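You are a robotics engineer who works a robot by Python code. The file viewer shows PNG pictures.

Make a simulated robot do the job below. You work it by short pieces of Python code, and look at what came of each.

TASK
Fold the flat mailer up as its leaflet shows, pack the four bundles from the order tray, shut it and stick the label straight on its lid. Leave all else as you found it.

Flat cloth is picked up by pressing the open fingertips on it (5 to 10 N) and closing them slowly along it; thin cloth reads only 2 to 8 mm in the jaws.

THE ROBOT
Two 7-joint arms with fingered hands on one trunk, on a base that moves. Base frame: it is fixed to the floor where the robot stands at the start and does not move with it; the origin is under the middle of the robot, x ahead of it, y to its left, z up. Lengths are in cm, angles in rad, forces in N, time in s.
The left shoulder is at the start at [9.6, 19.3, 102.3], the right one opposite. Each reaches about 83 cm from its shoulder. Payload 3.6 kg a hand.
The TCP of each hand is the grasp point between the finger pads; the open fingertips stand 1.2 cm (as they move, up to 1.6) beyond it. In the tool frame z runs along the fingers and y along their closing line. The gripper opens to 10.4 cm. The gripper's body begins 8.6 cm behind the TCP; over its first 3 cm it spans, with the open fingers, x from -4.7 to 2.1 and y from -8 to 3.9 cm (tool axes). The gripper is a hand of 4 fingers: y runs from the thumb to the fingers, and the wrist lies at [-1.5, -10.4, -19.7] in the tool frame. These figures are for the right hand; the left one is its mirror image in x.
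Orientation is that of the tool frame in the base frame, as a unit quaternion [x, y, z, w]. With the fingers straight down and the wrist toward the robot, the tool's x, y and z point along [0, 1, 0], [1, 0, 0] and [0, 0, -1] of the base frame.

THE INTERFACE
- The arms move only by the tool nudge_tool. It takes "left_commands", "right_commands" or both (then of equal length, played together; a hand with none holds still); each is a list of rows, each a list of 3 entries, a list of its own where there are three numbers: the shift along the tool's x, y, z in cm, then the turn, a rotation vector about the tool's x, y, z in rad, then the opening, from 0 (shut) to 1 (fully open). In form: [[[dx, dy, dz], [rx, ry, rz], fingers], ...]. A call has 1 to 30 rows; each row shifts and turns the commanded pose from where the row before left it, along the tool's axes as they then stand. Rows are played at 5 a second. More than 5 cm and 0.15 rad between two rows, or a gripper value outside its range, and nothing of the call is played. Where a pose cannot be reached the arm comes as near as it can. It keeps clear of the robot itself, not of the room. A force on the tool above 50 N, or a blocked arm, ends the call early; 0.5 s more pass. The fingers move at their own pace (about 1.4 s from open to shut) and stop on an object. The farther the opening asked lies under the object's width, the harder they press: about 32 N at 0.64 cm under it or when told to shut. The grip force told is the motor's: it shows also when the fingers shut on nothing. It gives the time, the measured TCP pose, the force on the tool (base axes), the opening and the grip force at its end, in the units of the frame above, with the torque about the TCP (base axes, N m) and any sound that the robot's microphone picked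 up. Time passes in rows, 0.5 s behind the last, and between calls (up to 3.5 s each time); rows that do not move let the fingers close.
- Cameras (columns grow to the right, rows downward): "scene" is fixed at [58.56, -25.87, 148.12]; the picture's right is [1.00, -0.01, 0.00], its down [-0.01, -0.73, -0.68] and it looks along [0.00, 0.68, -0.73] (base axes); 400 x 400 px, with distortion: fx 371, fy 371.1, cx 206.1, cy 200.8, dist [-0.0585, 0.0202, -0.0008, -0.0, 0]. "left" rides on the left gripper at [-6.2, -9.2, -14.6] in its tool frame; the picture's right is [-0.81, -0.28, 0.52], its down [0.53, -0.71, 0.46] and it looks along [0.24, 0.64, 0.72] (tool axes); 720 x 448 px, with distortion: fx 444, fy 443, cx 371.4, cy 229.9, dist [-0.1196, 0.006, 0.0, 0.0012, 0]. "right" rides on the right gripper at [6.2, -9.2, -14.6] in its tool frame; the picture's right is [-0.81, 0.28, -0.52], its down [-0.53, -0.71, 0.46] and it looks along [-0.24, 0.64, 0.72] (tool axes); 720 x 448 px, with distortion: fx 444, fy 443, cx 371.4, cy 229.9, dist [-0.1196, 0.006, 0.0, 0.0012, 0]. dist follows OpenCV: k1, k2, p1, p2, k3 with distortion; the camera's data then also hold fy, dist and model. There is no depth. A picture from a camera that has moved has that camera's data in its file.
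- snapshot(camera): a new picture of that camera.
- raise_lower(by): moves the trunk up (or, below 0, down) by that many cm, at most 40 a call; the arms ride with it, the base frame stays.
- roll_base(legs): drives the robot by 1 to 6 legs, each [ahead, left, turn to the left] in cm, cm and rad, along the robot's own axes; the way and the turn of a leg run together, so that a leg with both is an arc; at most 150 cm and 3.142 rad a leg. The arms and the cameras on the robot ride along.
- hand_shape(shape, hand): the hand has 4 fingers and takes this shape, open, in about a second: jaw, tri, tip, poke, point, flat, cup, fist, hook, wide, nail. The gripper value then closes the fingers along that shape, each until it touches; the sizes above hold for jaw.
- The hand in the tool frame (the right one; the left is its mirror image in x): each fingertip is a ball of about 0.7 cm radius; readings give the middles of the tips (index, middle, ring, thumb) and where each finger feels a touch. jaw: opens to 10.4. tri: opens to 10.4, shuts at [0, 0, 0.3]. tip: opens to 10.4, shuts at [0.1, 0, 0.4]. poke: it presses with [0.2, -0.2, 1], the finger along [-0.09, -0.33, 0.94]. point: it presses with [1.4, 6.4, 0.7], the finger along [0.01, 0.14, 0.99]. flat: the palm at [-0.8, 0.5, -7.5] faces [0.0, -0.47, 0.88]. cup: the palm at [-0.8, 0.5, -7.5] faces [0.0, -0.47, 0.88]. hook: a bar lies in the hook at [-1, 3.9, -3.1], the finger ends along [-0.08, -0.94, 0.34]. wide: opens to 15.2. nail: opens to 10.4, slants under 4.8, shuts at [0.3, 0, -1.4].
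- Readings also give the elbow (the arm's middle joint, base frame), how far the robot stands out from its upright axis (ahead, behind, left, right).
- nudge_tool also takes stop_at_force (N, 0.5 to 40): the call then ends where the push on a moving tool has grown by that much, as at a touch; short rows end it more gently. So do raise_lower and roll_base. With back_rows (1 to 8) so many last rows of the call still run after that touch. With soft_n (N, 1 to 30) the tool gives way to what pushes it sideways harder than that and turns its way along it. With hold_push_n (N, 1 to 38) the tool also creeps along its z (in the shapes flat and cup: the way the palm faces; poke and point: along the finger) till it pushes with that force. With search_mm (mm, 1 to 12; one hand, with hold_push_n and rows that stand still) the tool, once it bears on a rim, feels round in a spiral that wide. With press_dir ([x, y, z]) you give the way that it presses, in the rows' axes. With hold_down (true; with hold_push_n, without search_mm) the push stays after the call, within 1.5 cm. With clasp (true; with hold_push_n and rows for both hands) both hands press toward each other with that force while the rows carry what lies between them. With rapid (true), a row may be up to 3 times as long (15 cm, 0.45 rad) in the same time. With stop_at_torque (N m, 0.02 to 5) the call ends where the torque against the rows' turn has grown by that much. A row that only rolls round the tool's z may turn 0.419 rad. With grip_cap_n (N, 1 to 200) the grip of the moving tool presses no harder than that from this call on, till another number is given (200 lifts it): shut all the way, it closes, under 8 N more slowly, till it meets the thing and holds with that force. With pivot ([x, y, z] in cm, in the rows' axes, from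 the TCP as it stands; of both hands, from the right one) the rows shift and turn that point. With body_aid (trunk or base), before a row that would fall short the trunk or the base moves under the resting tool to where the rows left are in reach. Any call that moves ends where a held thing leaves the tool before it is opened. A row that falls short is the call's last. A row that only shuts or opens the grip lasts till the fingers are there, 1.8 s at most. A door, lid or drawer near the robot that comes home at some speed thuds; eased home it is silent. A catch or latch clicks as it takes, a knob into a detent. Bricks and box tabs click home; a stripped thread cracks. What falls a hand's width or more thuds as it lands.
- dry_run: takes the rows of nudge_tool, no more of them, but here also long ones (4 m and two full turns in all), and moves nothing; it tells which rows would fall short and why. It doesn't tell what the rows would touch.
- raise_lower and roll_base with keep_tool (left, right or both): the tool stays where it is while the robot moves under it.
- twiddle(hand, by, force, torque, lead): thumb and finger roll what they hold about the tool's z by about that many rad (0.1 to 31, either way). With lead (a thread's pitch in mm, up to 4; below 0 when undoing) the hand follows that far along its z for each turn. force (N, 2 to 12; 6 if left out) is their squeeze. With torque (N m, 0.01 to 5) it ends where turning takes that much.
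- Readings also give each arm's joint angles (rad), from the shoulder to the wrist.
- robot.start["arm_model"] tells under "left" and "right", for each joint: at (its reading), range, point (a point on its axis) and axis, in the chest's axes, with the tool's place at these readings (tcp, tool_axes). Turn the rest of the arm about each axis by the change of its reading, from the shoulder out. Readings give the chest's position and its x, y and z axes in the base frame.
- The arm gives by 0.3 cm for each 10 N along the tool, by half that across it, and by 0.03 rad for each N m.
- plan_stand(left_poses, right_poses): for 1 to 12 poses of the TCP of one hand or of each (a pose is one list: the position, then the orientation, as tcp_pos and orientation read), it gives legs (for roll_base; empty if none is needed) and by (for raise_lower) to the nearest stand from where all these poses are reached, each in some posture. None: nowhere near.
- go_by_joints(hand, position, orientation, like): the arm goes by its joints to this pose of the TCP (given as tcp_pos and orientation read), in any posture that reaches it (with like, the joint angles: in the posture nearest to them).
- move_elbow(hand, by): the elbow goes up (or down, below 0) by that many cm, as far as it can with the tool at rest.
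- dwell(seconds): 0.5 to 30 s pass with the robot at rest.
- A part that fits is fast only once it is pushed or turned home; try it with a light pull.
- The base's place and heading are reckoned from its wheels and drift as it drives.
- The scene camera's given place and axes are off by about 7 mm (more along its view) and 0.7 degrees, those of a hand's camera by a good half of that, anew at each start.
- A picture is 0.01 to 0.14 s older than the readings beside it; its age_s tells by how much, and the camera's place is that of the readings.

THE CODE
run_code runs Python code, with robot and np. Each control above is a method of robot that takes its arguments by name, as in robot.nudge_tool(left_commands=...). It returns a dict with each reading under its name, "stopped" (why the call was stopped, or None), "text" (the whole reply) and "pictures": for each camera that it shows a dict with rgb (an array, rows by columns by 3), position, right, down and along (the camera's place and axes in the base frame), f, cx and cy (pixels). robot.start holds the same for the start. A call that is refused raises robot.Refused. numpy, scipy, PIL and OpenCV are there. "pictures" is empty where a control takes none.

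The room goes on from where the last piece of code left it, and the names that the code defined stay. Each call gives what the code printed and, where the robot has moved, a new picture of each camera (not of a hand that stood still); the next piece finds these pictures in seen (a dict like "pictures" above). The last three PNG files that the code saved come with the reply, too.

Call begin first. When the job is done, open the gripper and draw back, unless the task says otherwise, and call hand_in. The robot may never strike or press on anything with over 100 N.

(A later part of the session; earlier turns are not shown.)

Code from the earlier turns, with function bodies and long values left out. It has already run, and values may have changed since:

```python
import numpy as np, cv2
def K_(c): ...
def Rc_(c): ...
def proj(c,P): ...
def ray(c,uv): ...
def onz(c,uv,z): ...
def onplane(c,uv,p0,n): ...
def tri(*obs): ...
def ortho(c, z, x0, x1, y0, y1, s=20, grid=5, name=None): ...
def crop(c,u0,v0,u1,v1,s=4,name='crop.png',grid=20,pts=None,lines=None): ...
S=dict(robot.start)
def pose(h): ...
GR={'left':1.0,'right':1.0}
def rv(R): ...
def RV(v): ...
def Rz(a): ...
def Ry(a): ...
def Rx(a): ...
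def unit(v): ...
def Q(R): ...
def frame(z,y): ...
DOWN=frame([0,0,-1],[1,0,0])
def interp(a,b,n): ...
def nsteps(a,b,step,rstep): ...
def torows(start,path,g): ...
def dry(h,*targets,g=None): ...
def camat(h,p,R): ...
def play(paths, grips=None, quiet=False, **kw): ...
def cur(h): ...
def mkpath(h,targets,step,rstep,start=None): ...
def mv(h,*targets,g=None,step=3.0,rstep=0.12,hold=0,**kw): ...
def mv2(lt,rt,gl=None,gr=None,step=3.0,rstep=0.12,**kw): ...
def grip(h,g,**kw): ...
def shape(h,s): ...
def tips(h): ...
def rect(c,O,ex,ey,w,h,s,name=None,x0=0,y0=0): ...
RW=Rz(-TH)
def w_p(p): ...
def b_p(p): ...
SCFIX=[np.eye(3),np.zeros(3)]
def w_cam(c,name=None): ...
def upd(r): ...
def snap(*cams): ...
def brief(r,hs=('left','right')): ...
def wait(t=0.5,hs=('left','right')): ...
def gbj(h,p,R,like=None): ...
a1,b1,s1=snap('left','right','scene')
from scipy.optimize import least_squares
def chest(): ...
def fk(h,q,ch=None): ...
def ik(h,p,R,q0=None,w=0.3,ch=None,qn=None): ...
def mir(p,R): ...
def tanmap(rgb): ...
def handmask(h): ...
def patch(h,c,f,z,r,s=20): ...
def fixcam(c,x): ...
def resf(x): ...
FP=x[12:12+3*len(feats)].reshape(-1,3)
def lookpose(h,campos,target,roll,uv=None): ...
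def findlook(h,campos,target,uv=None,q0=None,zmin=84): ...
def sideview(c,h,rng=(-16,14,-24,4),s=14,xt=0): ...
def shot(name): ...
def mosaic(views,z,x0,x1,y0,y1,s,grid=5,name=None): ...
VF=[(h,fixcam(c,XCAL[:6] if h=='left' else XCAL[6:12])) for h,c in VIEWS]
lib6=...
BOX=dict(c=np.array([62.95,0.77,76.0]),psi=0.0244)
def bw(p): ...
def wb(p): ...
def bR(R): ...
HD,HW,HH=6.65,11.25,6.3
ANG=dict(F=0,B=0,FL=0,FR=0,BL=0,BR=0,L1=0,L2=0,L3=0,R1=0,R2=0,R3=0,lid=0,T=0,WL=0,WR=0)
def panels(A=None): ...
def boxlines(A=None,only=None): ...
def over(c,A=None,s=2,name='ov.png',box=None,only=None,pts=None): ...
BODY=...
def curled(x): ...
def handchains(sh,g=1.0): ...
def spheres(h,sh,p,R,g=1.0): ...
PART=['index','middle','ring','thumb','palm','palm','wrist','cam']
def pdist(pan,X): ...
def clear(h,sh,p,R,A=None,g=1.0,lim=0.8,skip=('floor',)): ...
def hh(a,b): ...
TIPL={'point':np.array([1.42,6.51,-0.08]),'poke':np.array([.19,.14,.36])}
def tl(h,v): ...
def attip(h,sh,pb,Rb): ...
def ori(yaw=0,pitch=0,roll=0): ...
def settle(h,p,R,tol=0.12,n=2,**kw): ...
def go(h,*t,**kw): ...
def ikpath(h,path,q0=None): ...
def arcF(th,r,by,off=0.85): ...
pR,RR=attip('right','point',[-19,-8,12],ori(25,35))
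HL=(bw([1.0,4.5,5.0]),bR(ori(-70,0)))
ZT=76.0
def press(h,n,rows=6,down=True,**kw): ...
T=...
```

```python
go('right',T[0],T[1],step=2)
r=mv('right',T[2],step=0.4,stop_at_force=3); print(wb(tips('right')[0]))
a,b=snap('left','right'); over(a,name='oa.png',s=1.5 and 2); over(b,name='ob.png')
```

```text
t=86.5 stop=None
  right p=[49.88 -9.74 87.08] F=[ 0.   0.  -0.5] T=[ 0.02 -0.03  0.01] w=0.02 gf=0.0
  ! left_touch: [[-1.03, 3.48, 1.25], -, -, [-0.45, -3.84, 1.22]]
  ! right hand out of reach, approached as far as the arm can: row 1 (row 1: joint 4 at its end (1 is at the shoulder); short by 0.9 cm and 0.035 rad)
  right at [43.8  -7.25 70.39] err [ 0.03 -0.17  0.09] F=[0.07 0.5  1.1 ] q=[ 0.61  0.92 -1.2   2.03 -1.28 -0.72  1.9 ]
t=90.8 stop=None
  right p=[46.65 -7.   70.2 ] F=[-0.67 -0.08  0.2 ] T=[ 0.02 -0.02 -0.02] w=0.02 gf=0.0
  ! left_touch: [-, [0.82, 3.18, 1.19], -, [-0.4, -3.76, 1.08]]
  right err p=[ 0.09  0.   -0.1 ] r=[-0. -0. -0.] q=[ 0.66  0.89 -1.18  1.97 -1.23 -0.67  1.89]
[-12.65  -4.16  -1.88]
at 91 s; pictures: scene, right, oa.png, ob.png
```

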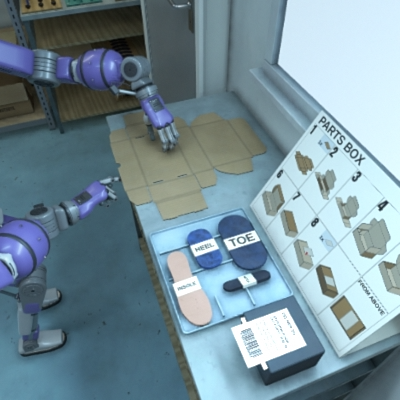

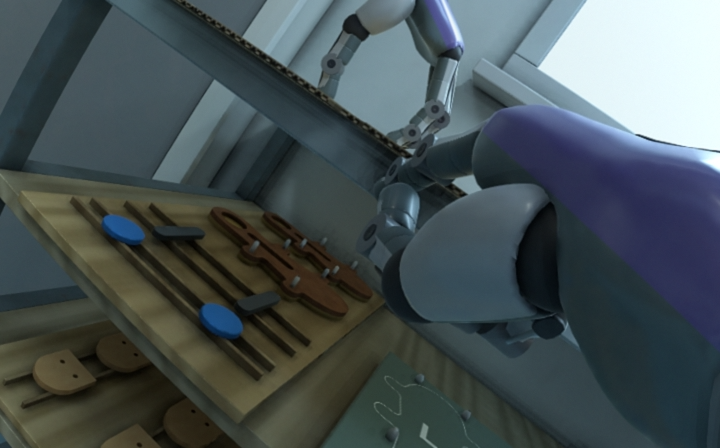

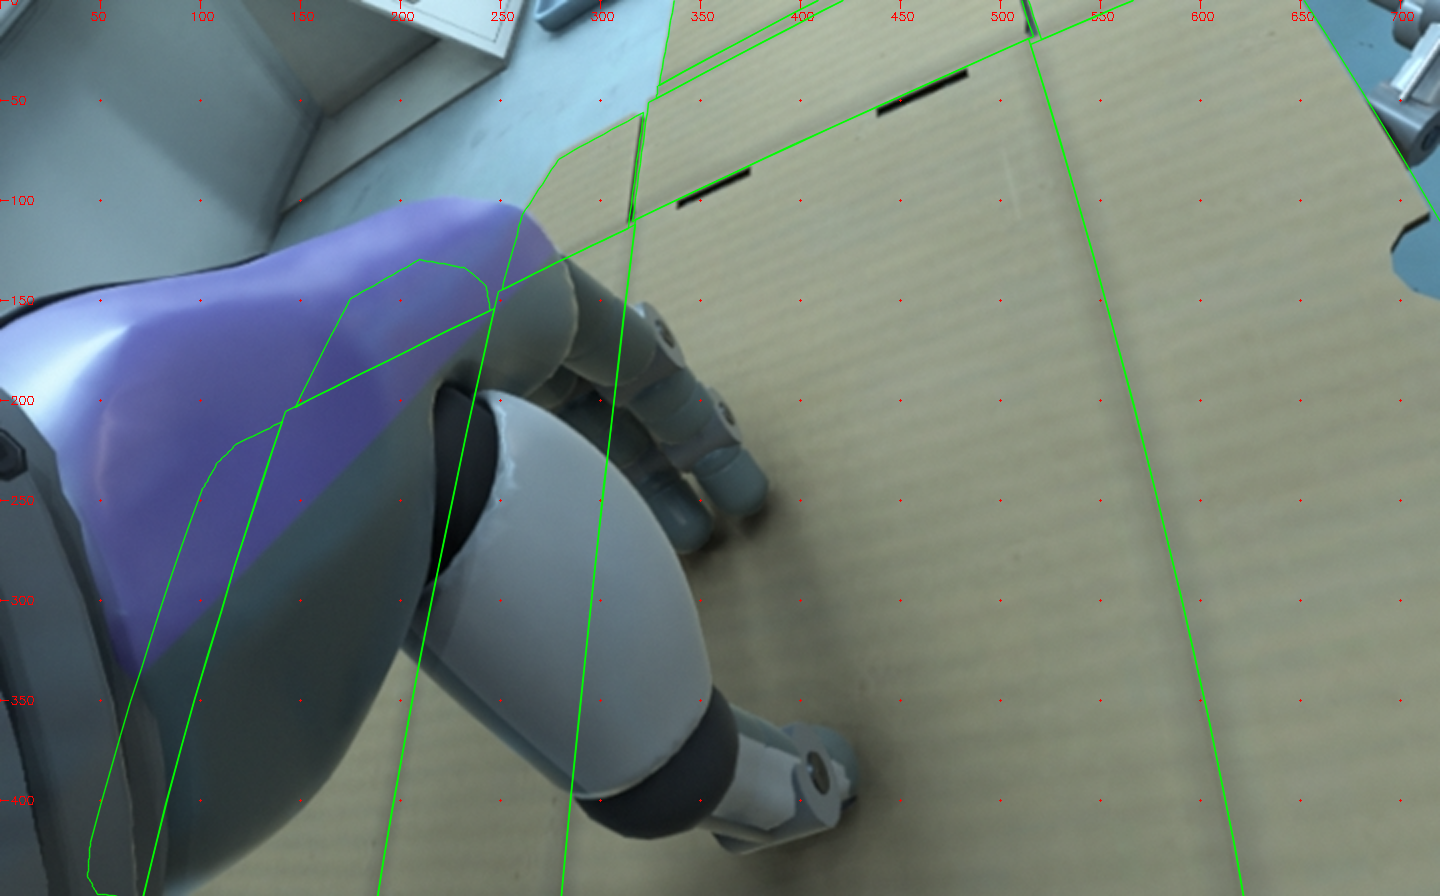

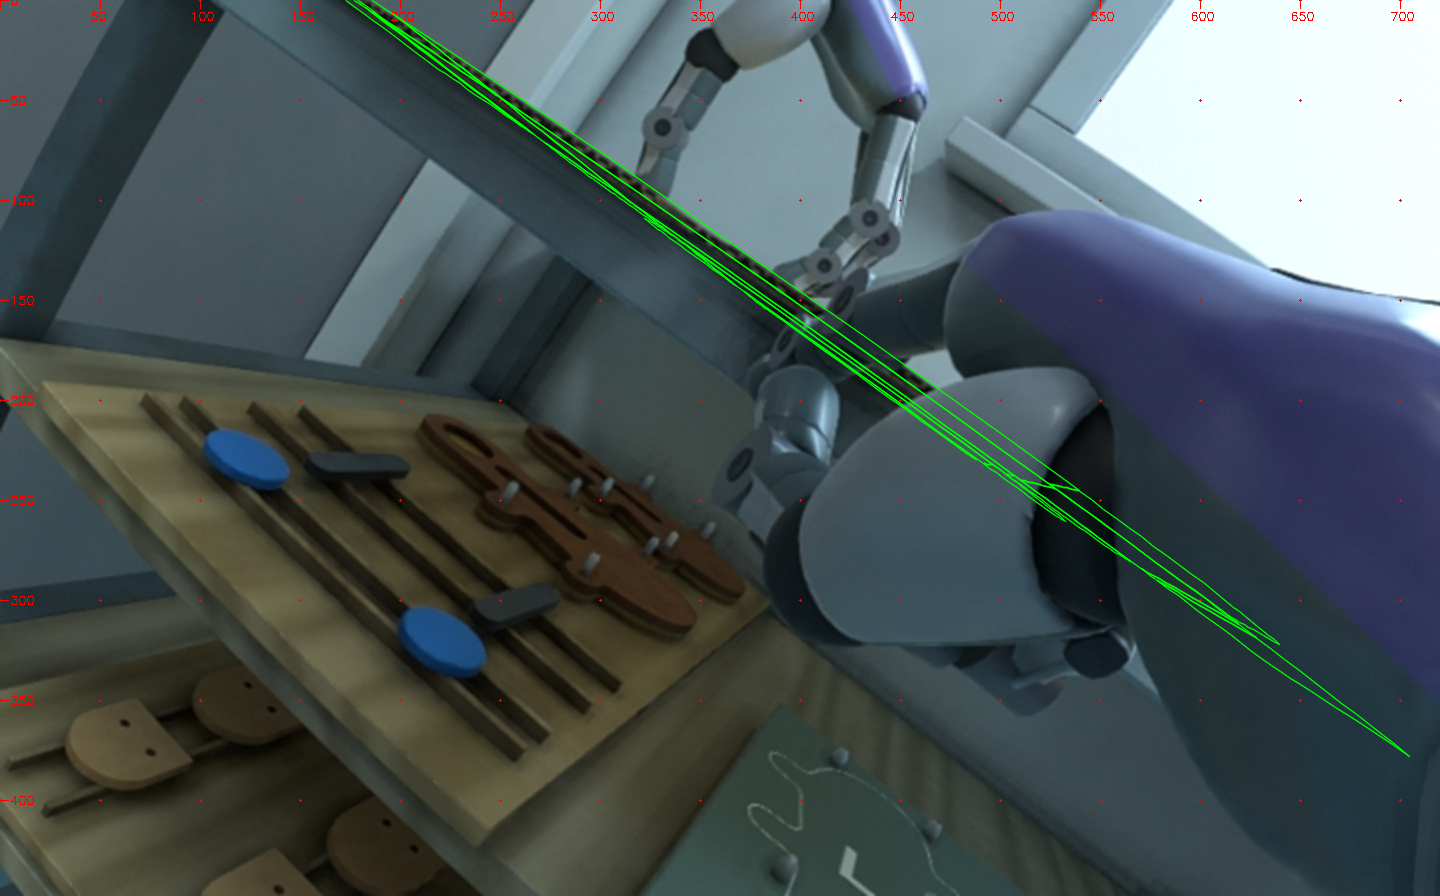

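```python
lib7 = r'''
class Halt(Exception): pass
def short(r): return any(('out of reach' in l) or ('short by' in l) for l in r['text'].split('\n'))
def extra(r):
    std=('time_s','left_','right_','trunk travel','robot x','stands out','chest ','left joints allow','right joints allow')
    return [l for l in r['text'].split('\n') if l.strip() and not l.startswith(std)]
def play(paths,grips=None,quiet=False,**kw):
    n=max(len(v) for v in paths.values()); allrows={}
    for h,pa in paths.items():
        pa=list(pa)+[pa[-1]]*(n-len(pa))
        g=(grips or {}).get(h,GR[h]); g=list(g)+[g[-1]]*(n-len(g)) if hasattr(g,'__len__') else [g]*n
        allrows[h]=torows(cur(h),pa,g); paths[h]=pa; GR[h]=g[-1]
    for i in range(0,n,30):
        r=upd(robot.nudge_tool(**{h+'_commands':v[i:i+30] for h,v in allrows.items()},**kw))
        if quiet and extra(r): print('  !!',extra(r))
        if r['stopped'] or short(r): break
    if not quiet:
        brief(r,tuple(paths))
        for h,pa in paths.items():
            p,R=pose(h); print('  %s err p=%s r=%s q=%s'%(h,p-pa[-1][0],np.round(rv(R@pa[-1][1].T),3),np.array(S[h+'_joint angles'])))
    return r
def go(h,*t,fix=True,**kw):
    r=mv(h,*t,quiet=True,**kw); p=np.array(t[-1][0],float)
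    if r['stopped'] or np.linalg.norm(pose(h)[0]-p)>1.3:
        brief(r,(h,)); raise Halt('move of %s ended early'%h)
    settle(h,p,t[-1][1],n=2 if fix else 0)
    return r
def MF(r,h):
    k=h+'_mean force'
    return RW@np.array(r[k],float) if k in r else np.array(r[h+'_contact_force'])
def st(r,h,tag=''):
    print(tag,'tip',wb(tips(h)[0]),'F',MF(r,h),'touch',r.get(h+'_touch'),'|',r['stopped'],extra(r) if not r['stopped'] else '')
'''
open('lib7.py','w').write(lib7); exec(lib7)
def fw(th):
    r_=np.interp(th,[0,15,30,60],[6.0,5.7,5.3,5.0]); pit=np.interp(th,[0,15,30,60,90,120,150],[40,38,34,26,18,10,8])
    return attip('right','point',arcF(th,r_,-4),ori(25,pit))
for ths in ([0,5],[10,15],[22,30],[38,45],[52,60]):
    r=mv('right',*[fw(t) for t in ths],step=0.5,hold=3,quiet=True,stop_at_force=12); st(r,'right',ths[-1]); print('     left',MF(r,'left'))
    if r['stopped']: break
a,b=snap('left','right'); over(b,{'F':60},name='ob.png')
```

```text
5 tip [-12.64  -4.02  -0.49] F [-2.5  -0.27 -1.56] touch [[1.21, 6.75, -0.85], None, None, None] | None []
     left [ 0.52 -0.86  9.86]
15 tip [-12.56  -4.02   0.08] F [-2.76 -1.69 -2.8 ] touch [[1.29, 6.73, -0.96], None, None, None] | None []
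     left [ 1.94 -0.37  8.92]
30 tip [-12.01  -4.36   1.88] F [-3.99 -2.25 -3.54] touch [[1.1, 6.78, -0.89], None, None, None] | None []
     left [ 2.68 -0.48 10.53]
45 tip [-11.13  -4.     3.01] F [-3.32 -1.78 -3.44] touch [[1.14, 6.88, -1.15], None, None, None] | None []
     left [ 3.87 -0.79  9.98]
60 tip [-10.06  -4.18   3.5 ] F [-3.46 -2.09 -3.74] touch [[0.96, 6.87, -0.27], None, None, None] | None []
     left [ 2.92 -0.33  9.36]
at 100 s; pictures: scene, right, ob.png
```

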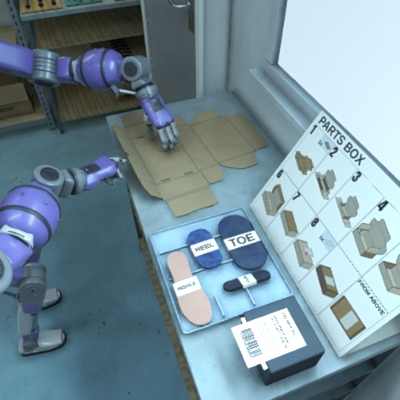

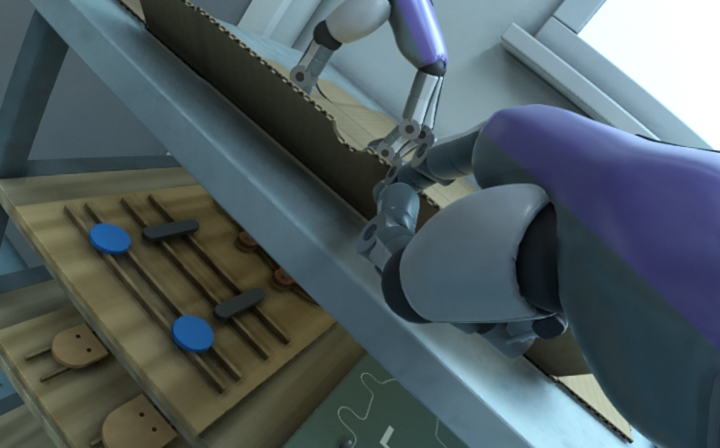

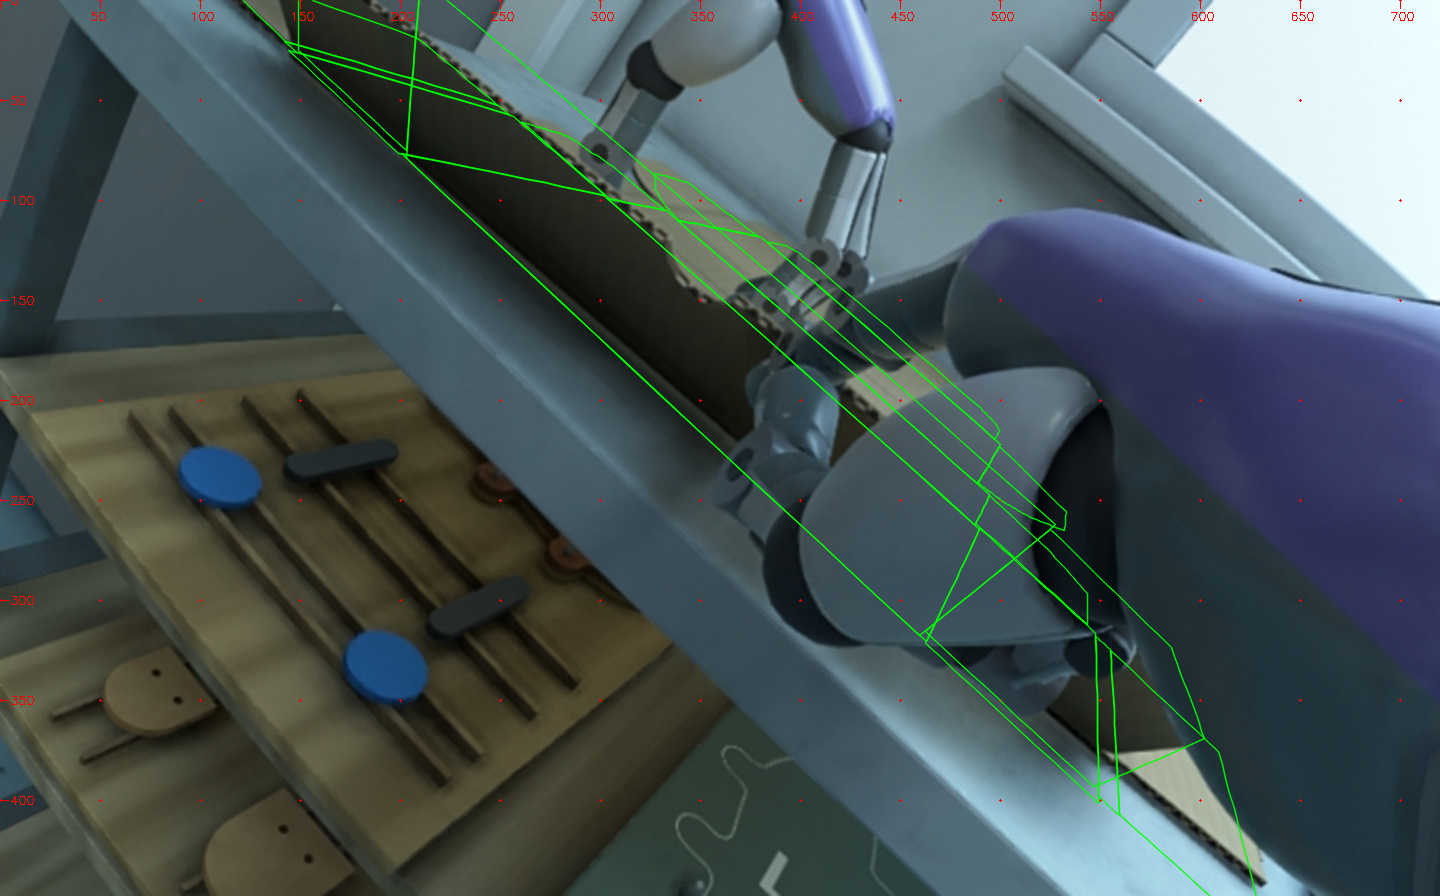

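```python
# scene camera refinement on the untouched blank (picture s1)
ob=[]
for j,f in enumerate(FP):
    ok=[i for i,(h,c) in enumerate(VF) if patch(h,c,f[:2],76.1,2.2)[1]]
    if not ok: continue
    T_=cv2.GaussianBlur(patch(*VF[ok[-1]],f[:2],76.1,2.0)[0],(0,0),3)
    I=patch('scene',s1,f[:2],76.1,4.5)[0]; res=cv2.matchTemplate(I,T_,cv2.TM_CCOEFF_NORMED); _,mx,_,loc=cv2.minMaxLoc(res); c0=(np.array(res.shape)-1)/2
    d=np.array([-(loc[1]-c0[0])/20,-(loc[0]-c0[1])/20])
    if mx>0.8 and j not in (10,11,12,13): ob.append((np.r_[f[:2],76.1],proj(s1,[*(f[:2]+d),76.1])[0])); print(j,round(mx,2),d)
def scf(c,x):
    c=dict(c); c['position']=c['position']+x[3:]
    for k in ('right','down','along'): c[k]=RV(x[:3])@c[k]
    return c
so=least_squares(lambda x:np.r_[np.ravel([proj(scf(s1,x),P)[0]-uv for P,uv in ob])/.3,x[:3]/.015,x[3:]/1.2],np.zeros(6),loss='soft_l1'); print(so.x,np.sqrt(np.mean(so.fun[:-6]**2))*.3)
SCFIX[0]=RV(so.x[:3]); SCFIX[1]=so.x[3:]
s=snap('scene'); over(s,{'F':50},s=6,box=(90,80,290,240),name='os.png'); over(a,{'F':50},name='oa.png')
```

```text
0 0.98 [ 0.05 -0.4 ]
1 1.0 [ 2.5 -1.4]
2 0.98 [ 0.05 -0.6 ]
3 0.99 [-0.25 -0.5 ]
4 0.99 [-0.  -0.5]
5 1.0 [-0.25 -0.5 ]
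6 0.97 [-0.  -0.6]
7 0.97 [-0.3 -0.3]
8 0.97 [-0.1 -0.3]
9 0.98 [-0.5  -0.35]
14 0.98 [-0.2 -0. ]
15 0.98 [0.35 0.2 ]
16 1.0 [2.5  2.05]
17 1.0 [-0.25 -0.45]
18 0.96 [ 0.05 -0.1 ]
19 0.97 [-0.35 -0.2 ]
20 0.99 [-0.1  -0.15]
21 1.0 [-0.45 -0.4 ]
[-0.   -0.    0.01  0.65  0.38  0.13] 2.529399777320464
at 100 s; pictures: os.png, oa.png
```

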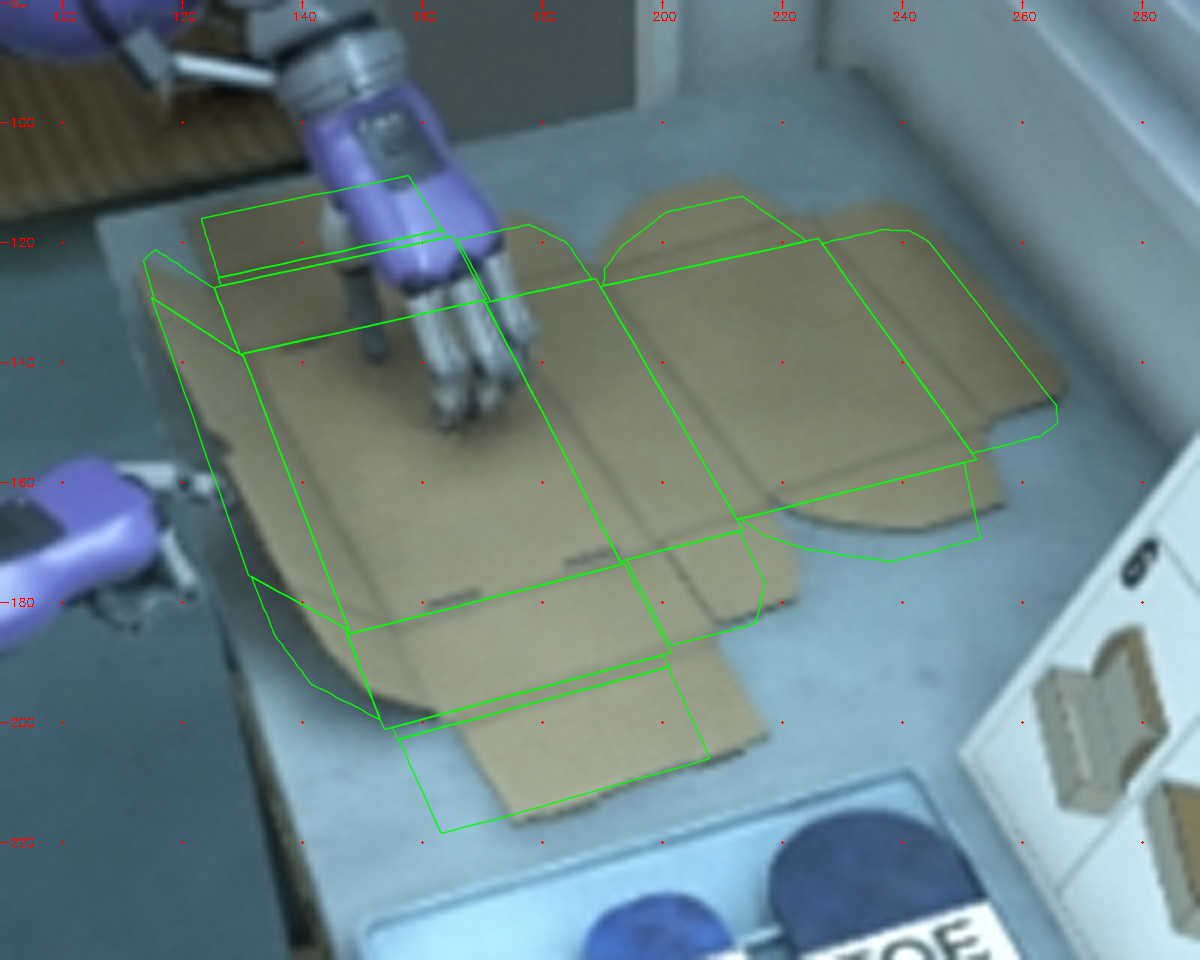

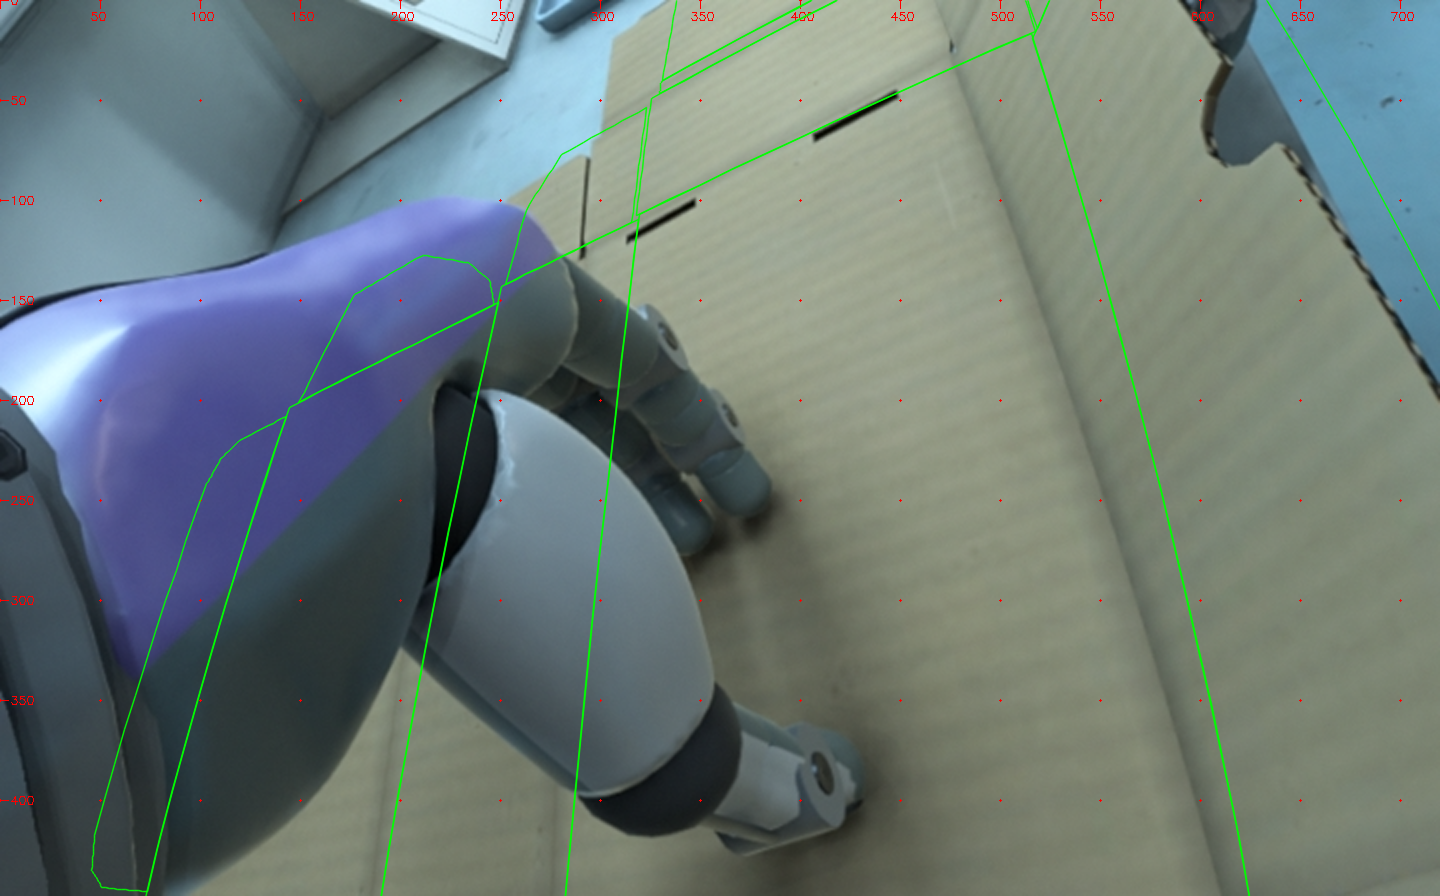

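```python
ob2=[o for o in ob if np.linalg.norm(proj(scf(s1,so.x),o[0])[0]-o[1])<2.5]
so=least_squares(lambda x:np.r_[np.ravel([proj(scf(s1,x),P)[0]-uv for P,uv in ob2])/.3,x[:3]/.015,x[3:]/1.2],np.zeros(6),loss='soft_l1'); print(len(ob2),so.x.round(4).tolist(),np.sqrt(np.mean(so.fun[:-6]**2))*.3)
SCFIX[0]=RV(so.x[:3]); SCFIX[1]=so.x[3:]
lib8 = r'''
def mpt(k,u,v,A=None,n=0.0):
    o,U,V,N,_=panels(A)[k]; return o+u*U+v*V+n*N
def fit(obs,free=(),posefree=True,zfree=False,show=True):
    # obs: (cam,(panel,u,v[,n]),(px,py)) or (cam,(panel,u,v[,n]),(panel,u,v[,n]),(px,py)) for a point on a model line
    c0,ps0,A0=BOX['c'].copy(),BOX['psi'],dict(ANG)
    def setx(x):
        if posefree: BOX['c']=c0+[x[0],x[1],x[3] if zfree else 0]; BOX['psi']=ps0+x[2]/20
        for i,k in enumerate(free): ANG[k]=A0[k]+x[4+i]*10
    def P(m,PN):
        o,U,V,N,_=PN[m[0]]; return bw(o+m[1]*U+m[2]*V+(m[3] if len(m)>3 else 0)*N)
    def f(x):
        setx(x); r=[]; PN=panels()
        for o in obs:
            if len(o)==3: r+=list(proj(o[0],P(o[1],PN))[0]-o[2])
            else:
                c=o[0]; n=unit(np.cross(P(o[1],PN)-c['position'],P(o[2],PN)-c['position'])); r.append(float(ray(c,o[3])[0]@n)*c['f'])
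        return np.r_[r,x*0.02]
    s=least_squares(f,np.zeros(4+len(free)),loss='soft_l1',f_scale=1.5,diff_step=None); r=f(s.x)[:-len(s.x)]
    if show: print('fit c',BOX['c'],'psi %.2f deg'%np.degrees(BOX['psi']),{k:round(ANG[k],1) for k in free},'res',r.round(1))
'''
open('lib8.py','w').write(lib8); exec(lib8)
p,R=pose('right'); r=mv('right',(p+[-4.5,0,-0.5],R),(p+[-5,-2,6],R),step=1,hold=2)
a,b,s=snap('left','right','scene'); crop(s,90,80,290,240,s=6,name='os.png',grid=10); crop(a,0,0,720,448,s=2,name='oa.png',grid=50);
```

```text
16 [-0.0042, 0.0007, 0.0103, 1.0893, 0.3337, 0.4199] 0.35081564416270167
t=102.6 stop=None
  right p=[43.88 -8.72 81.42] F=[ 0.21 -0.6   0.2 ] T=[ 0.02 -0.02  0.02] w=9.61 gf=0.0
  ! left_touch: [[-0.94, 3.45, 1.19], [0.79, 3.21, 1.16], -, [-0.41, -3.89, 1.23]]
  ! right hand out of reach, approached as far as the arm can: row 11 (row 11: joint 4 at its end (1 is at the shoulder); short by 1.1 cm and 0.0 rad)
  right err p=[ 0.25  0.68 -1.56] r=[ 0.01 -0.    0.  ] q=[ 0.93  1.16 -1.25  2.51 -0.38 -0.89  1.33]
at 103 s; pictures: scene, right, os.png, oa.png
```

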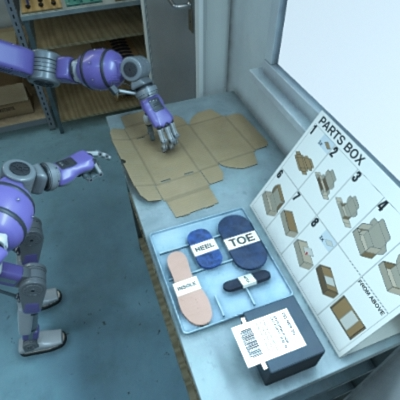

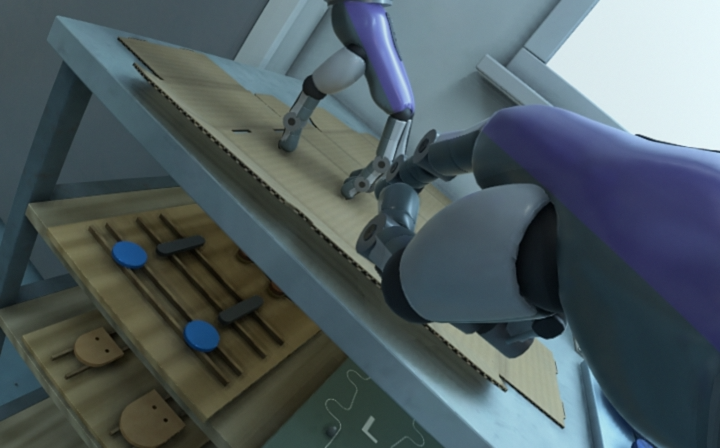

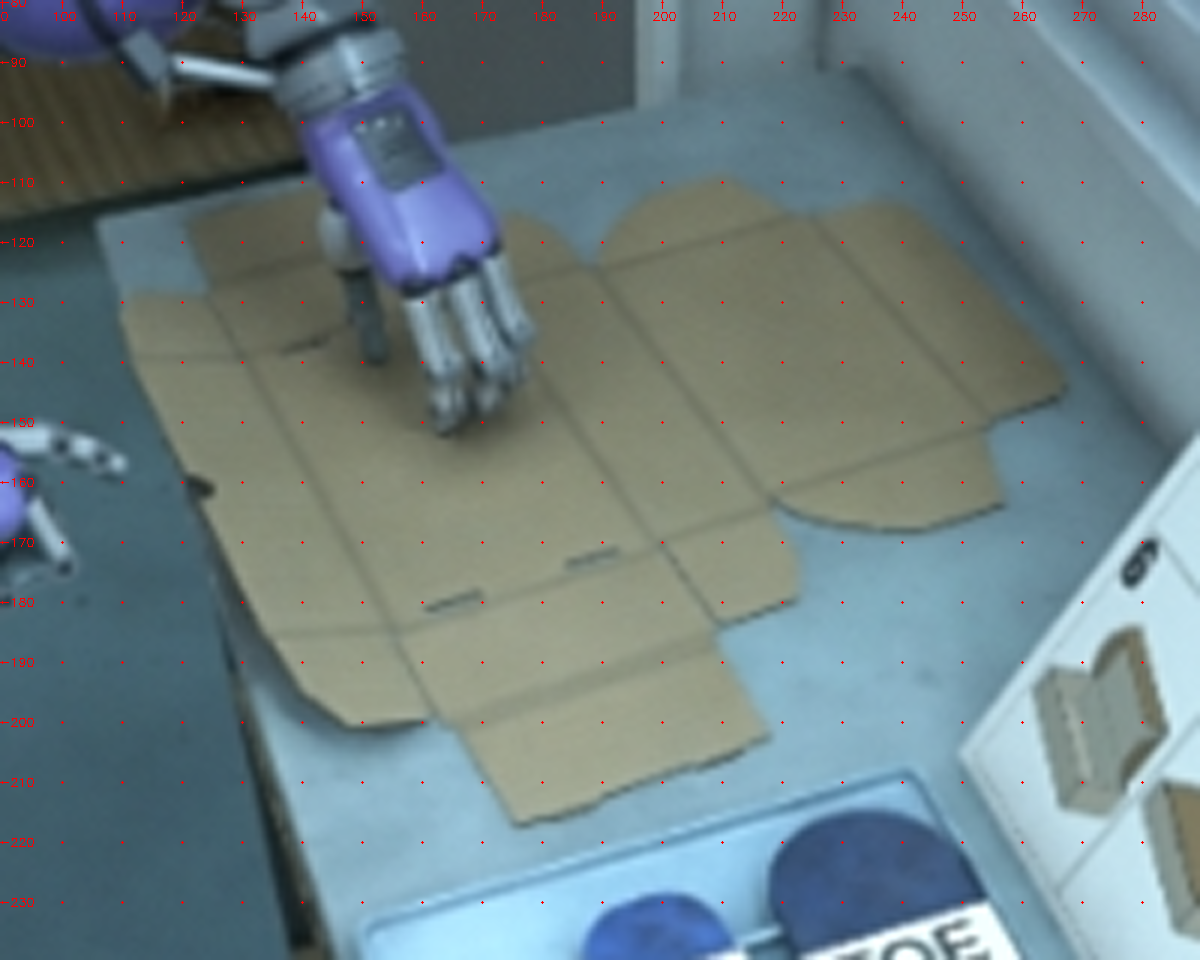

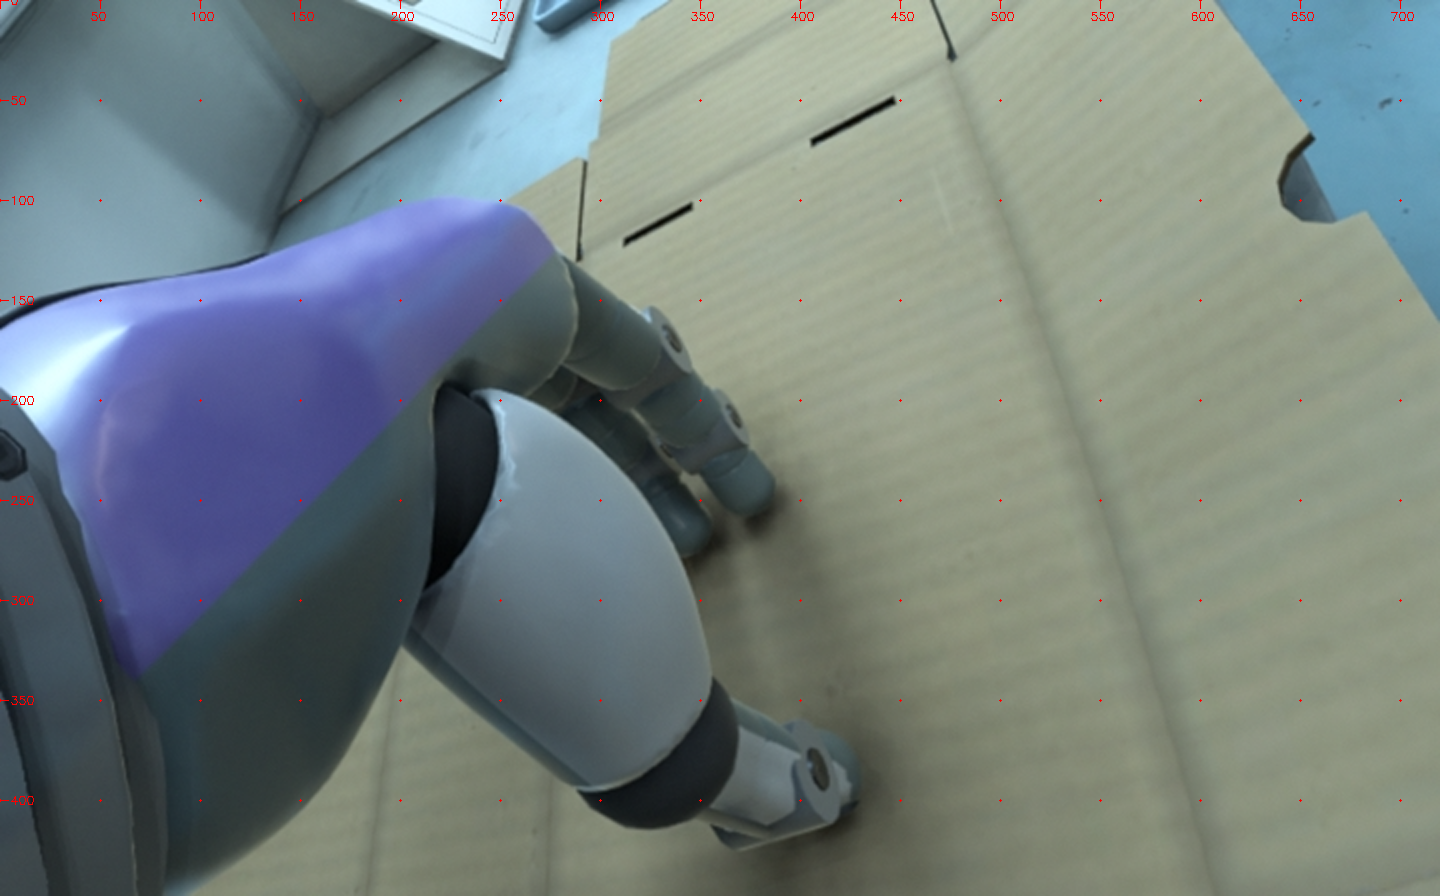

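```python
SL={'FR':('floor',-3.52,-10.67),'BR':('floor',3.52,-10.67),'FL':('floor',-3.52,10.67),'BL':('floor',3.52,10.67)}
BOX['c'][2]=76.15; ANG['F']=20
fit([(a,SL['FR'],(427,60.5)),(a,SL['BR'],(329,112)),(a,('F',6.3,-1),(656,67)),(a,('F',6.3,1),(683,106)),(a,('floor',-HD,-10),('floor',-HD,10),(600,415)),
     (s,('R3',5.95,-6.1),(175.8,217.3)),(s,('R3',5.95,6.1),(218,203)),(s,('WR',5.4,10.5),(257,164)),(s,SL['FL'],(140.3,137.3)),(s,SL['FR'],(165.3,180)),(s,SL['BR'],(188.3,172.7))],free=['F'])
over(s,s=6,box=(90,80,290,240),name='os.png'); over(b,name='ob.png');
print(S['right_fingertips'], wb(tips('left')))
```

```text
fit c [64.17  0.65 76.15] psi 6.21 deg {'F': np.float64(19.2)} res [-0.6  0.2 -0.5  0.2  2.1  0.1  0.5 -2.5 -2.  -0.1 -0.5  0.2 -1.2  0.4 -0.6  1.1  0.7  0.4  0.2  0.3  0.2]
[[1.35, 6.29, 0.01], [-1.02, -0.65, -5.68], [-2.52, -0.98, -6.27], [1.73, 3.08, -2.67]] [[ 0.38  1.16  1.07]
 [ 2.13  1.52  1.03]
 [ 3.59  1.88  1.5 ]
 [-0.69  7.74  1.13]]
at 103 s; pictures: os.png, ob.png
```

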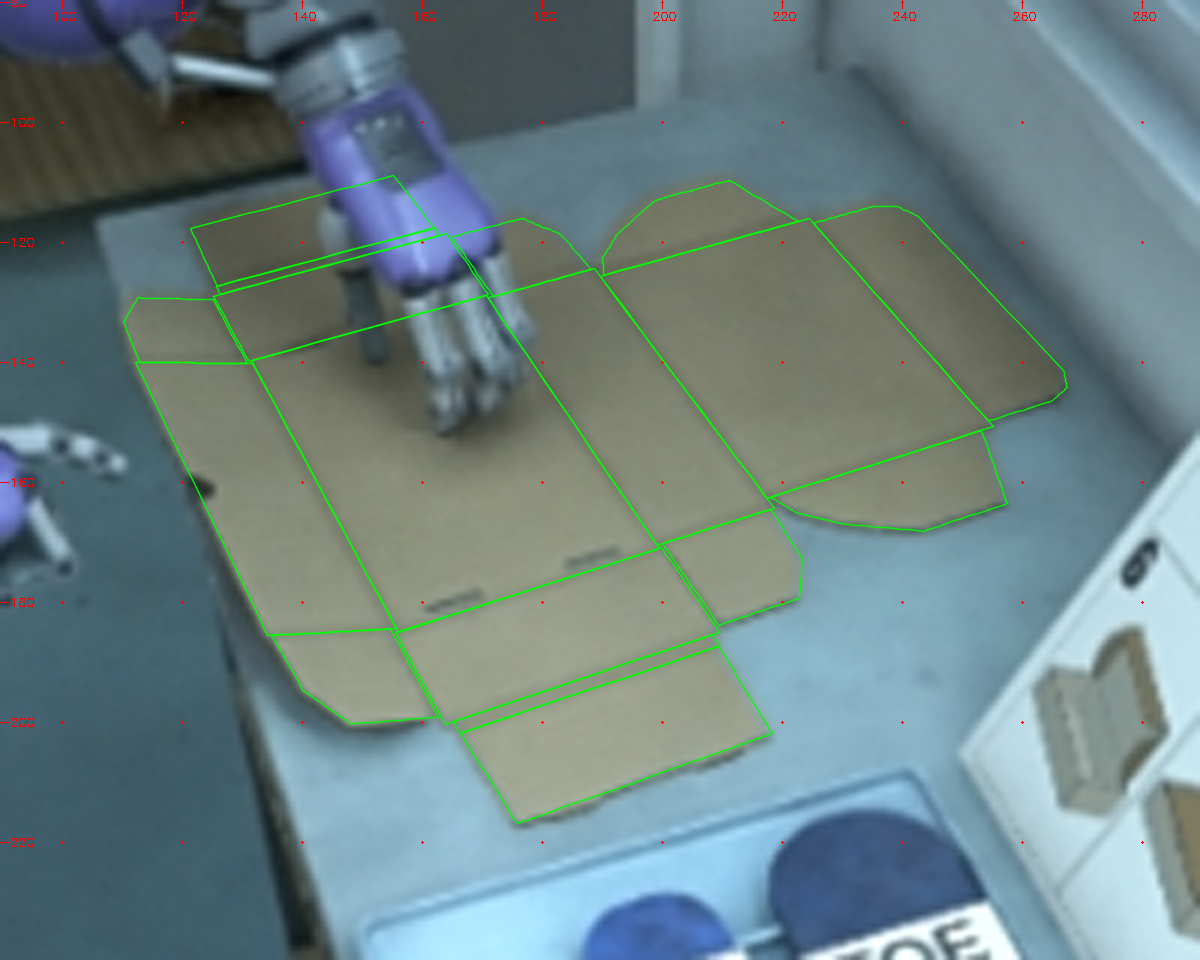

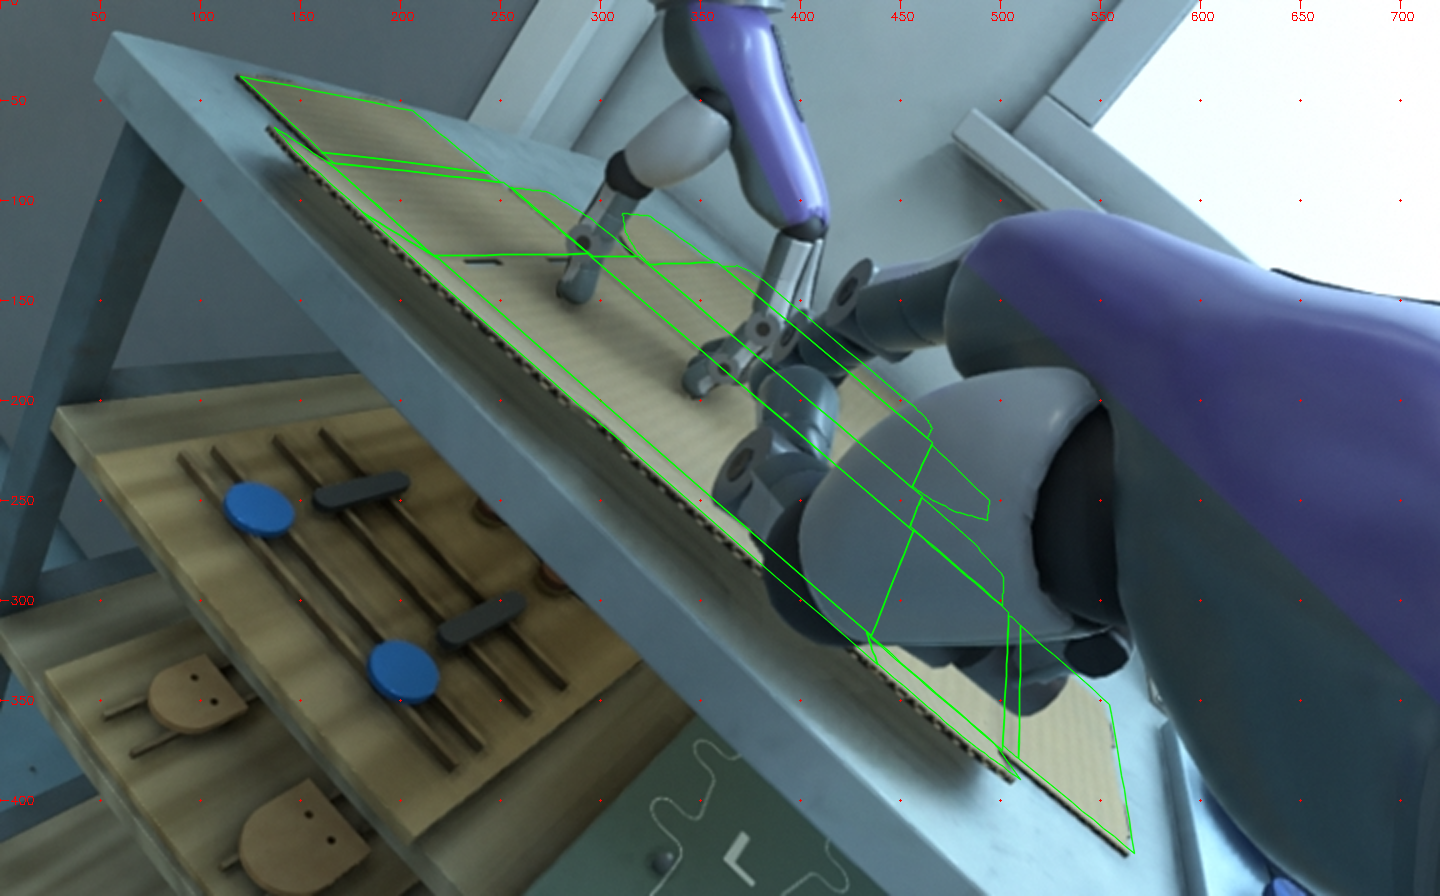

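```python
p,R=pose('left'); dpsi=0.0244-BOX['psi']; c_new=np.array([62.7,0.8,76.15])
pn=c_new+Rz(dpsi)@(p-BOX['c']); 
r=mv('left',(pn,Rz(dpsi)@R),step=0.3,rstep=0.02,hold_push_n=10)
BOX['c']=c_new; BOX['psi']=0.0244
p,R=pose('left'); mv('left',(p+[0,0,2.5],R),quiet=True)
HL=(bw([0.0,0.5,3.5]),bR(ori(-84,0))); print(ik('left',*HL))
go('left',HL,g=1.0,hold=4)
a,s=snap('left','scene'); over(s,s=6,box=(90,80,290,240),name='os.png'); over(a,name='oa.png');
```

```text
t=104.1 stop=None
  left p=[62.97  5.25 77.34] F=[ 3.48 -1.86  9.7 ] T=[ 0.17  0.04 -0.09] w=5.05 gf=0.0
  ! left_touch: [[-0.98, 3.54, 1.22], -, -, [-0.26, -3.57, 1.21]]
  left err p=[ 0.23 -0.02 -0.27] r=[ 0.01 -0.01 -0.  ] q=[ 1.38  0.35 -0.8   1.29  1.2  -1.23 -0.74]
(array([ 1.46,  0.25, -0.83,  1.19,  1.25, -1.32, -0.85]), np.float64(0.0018881882010289943), np.float64(5.449261738137893e-05))
  left at [62.56  1.21 79.63] err [-0.13 -0.09 -0.02] F=[ 0.48 -1.65  0.4 ] q=[ 1.46  0.25 -0.83  1.2   1.25 -1.31 -0.84]
at 108 s; pictures: scene, left, os.png, oa.png
```

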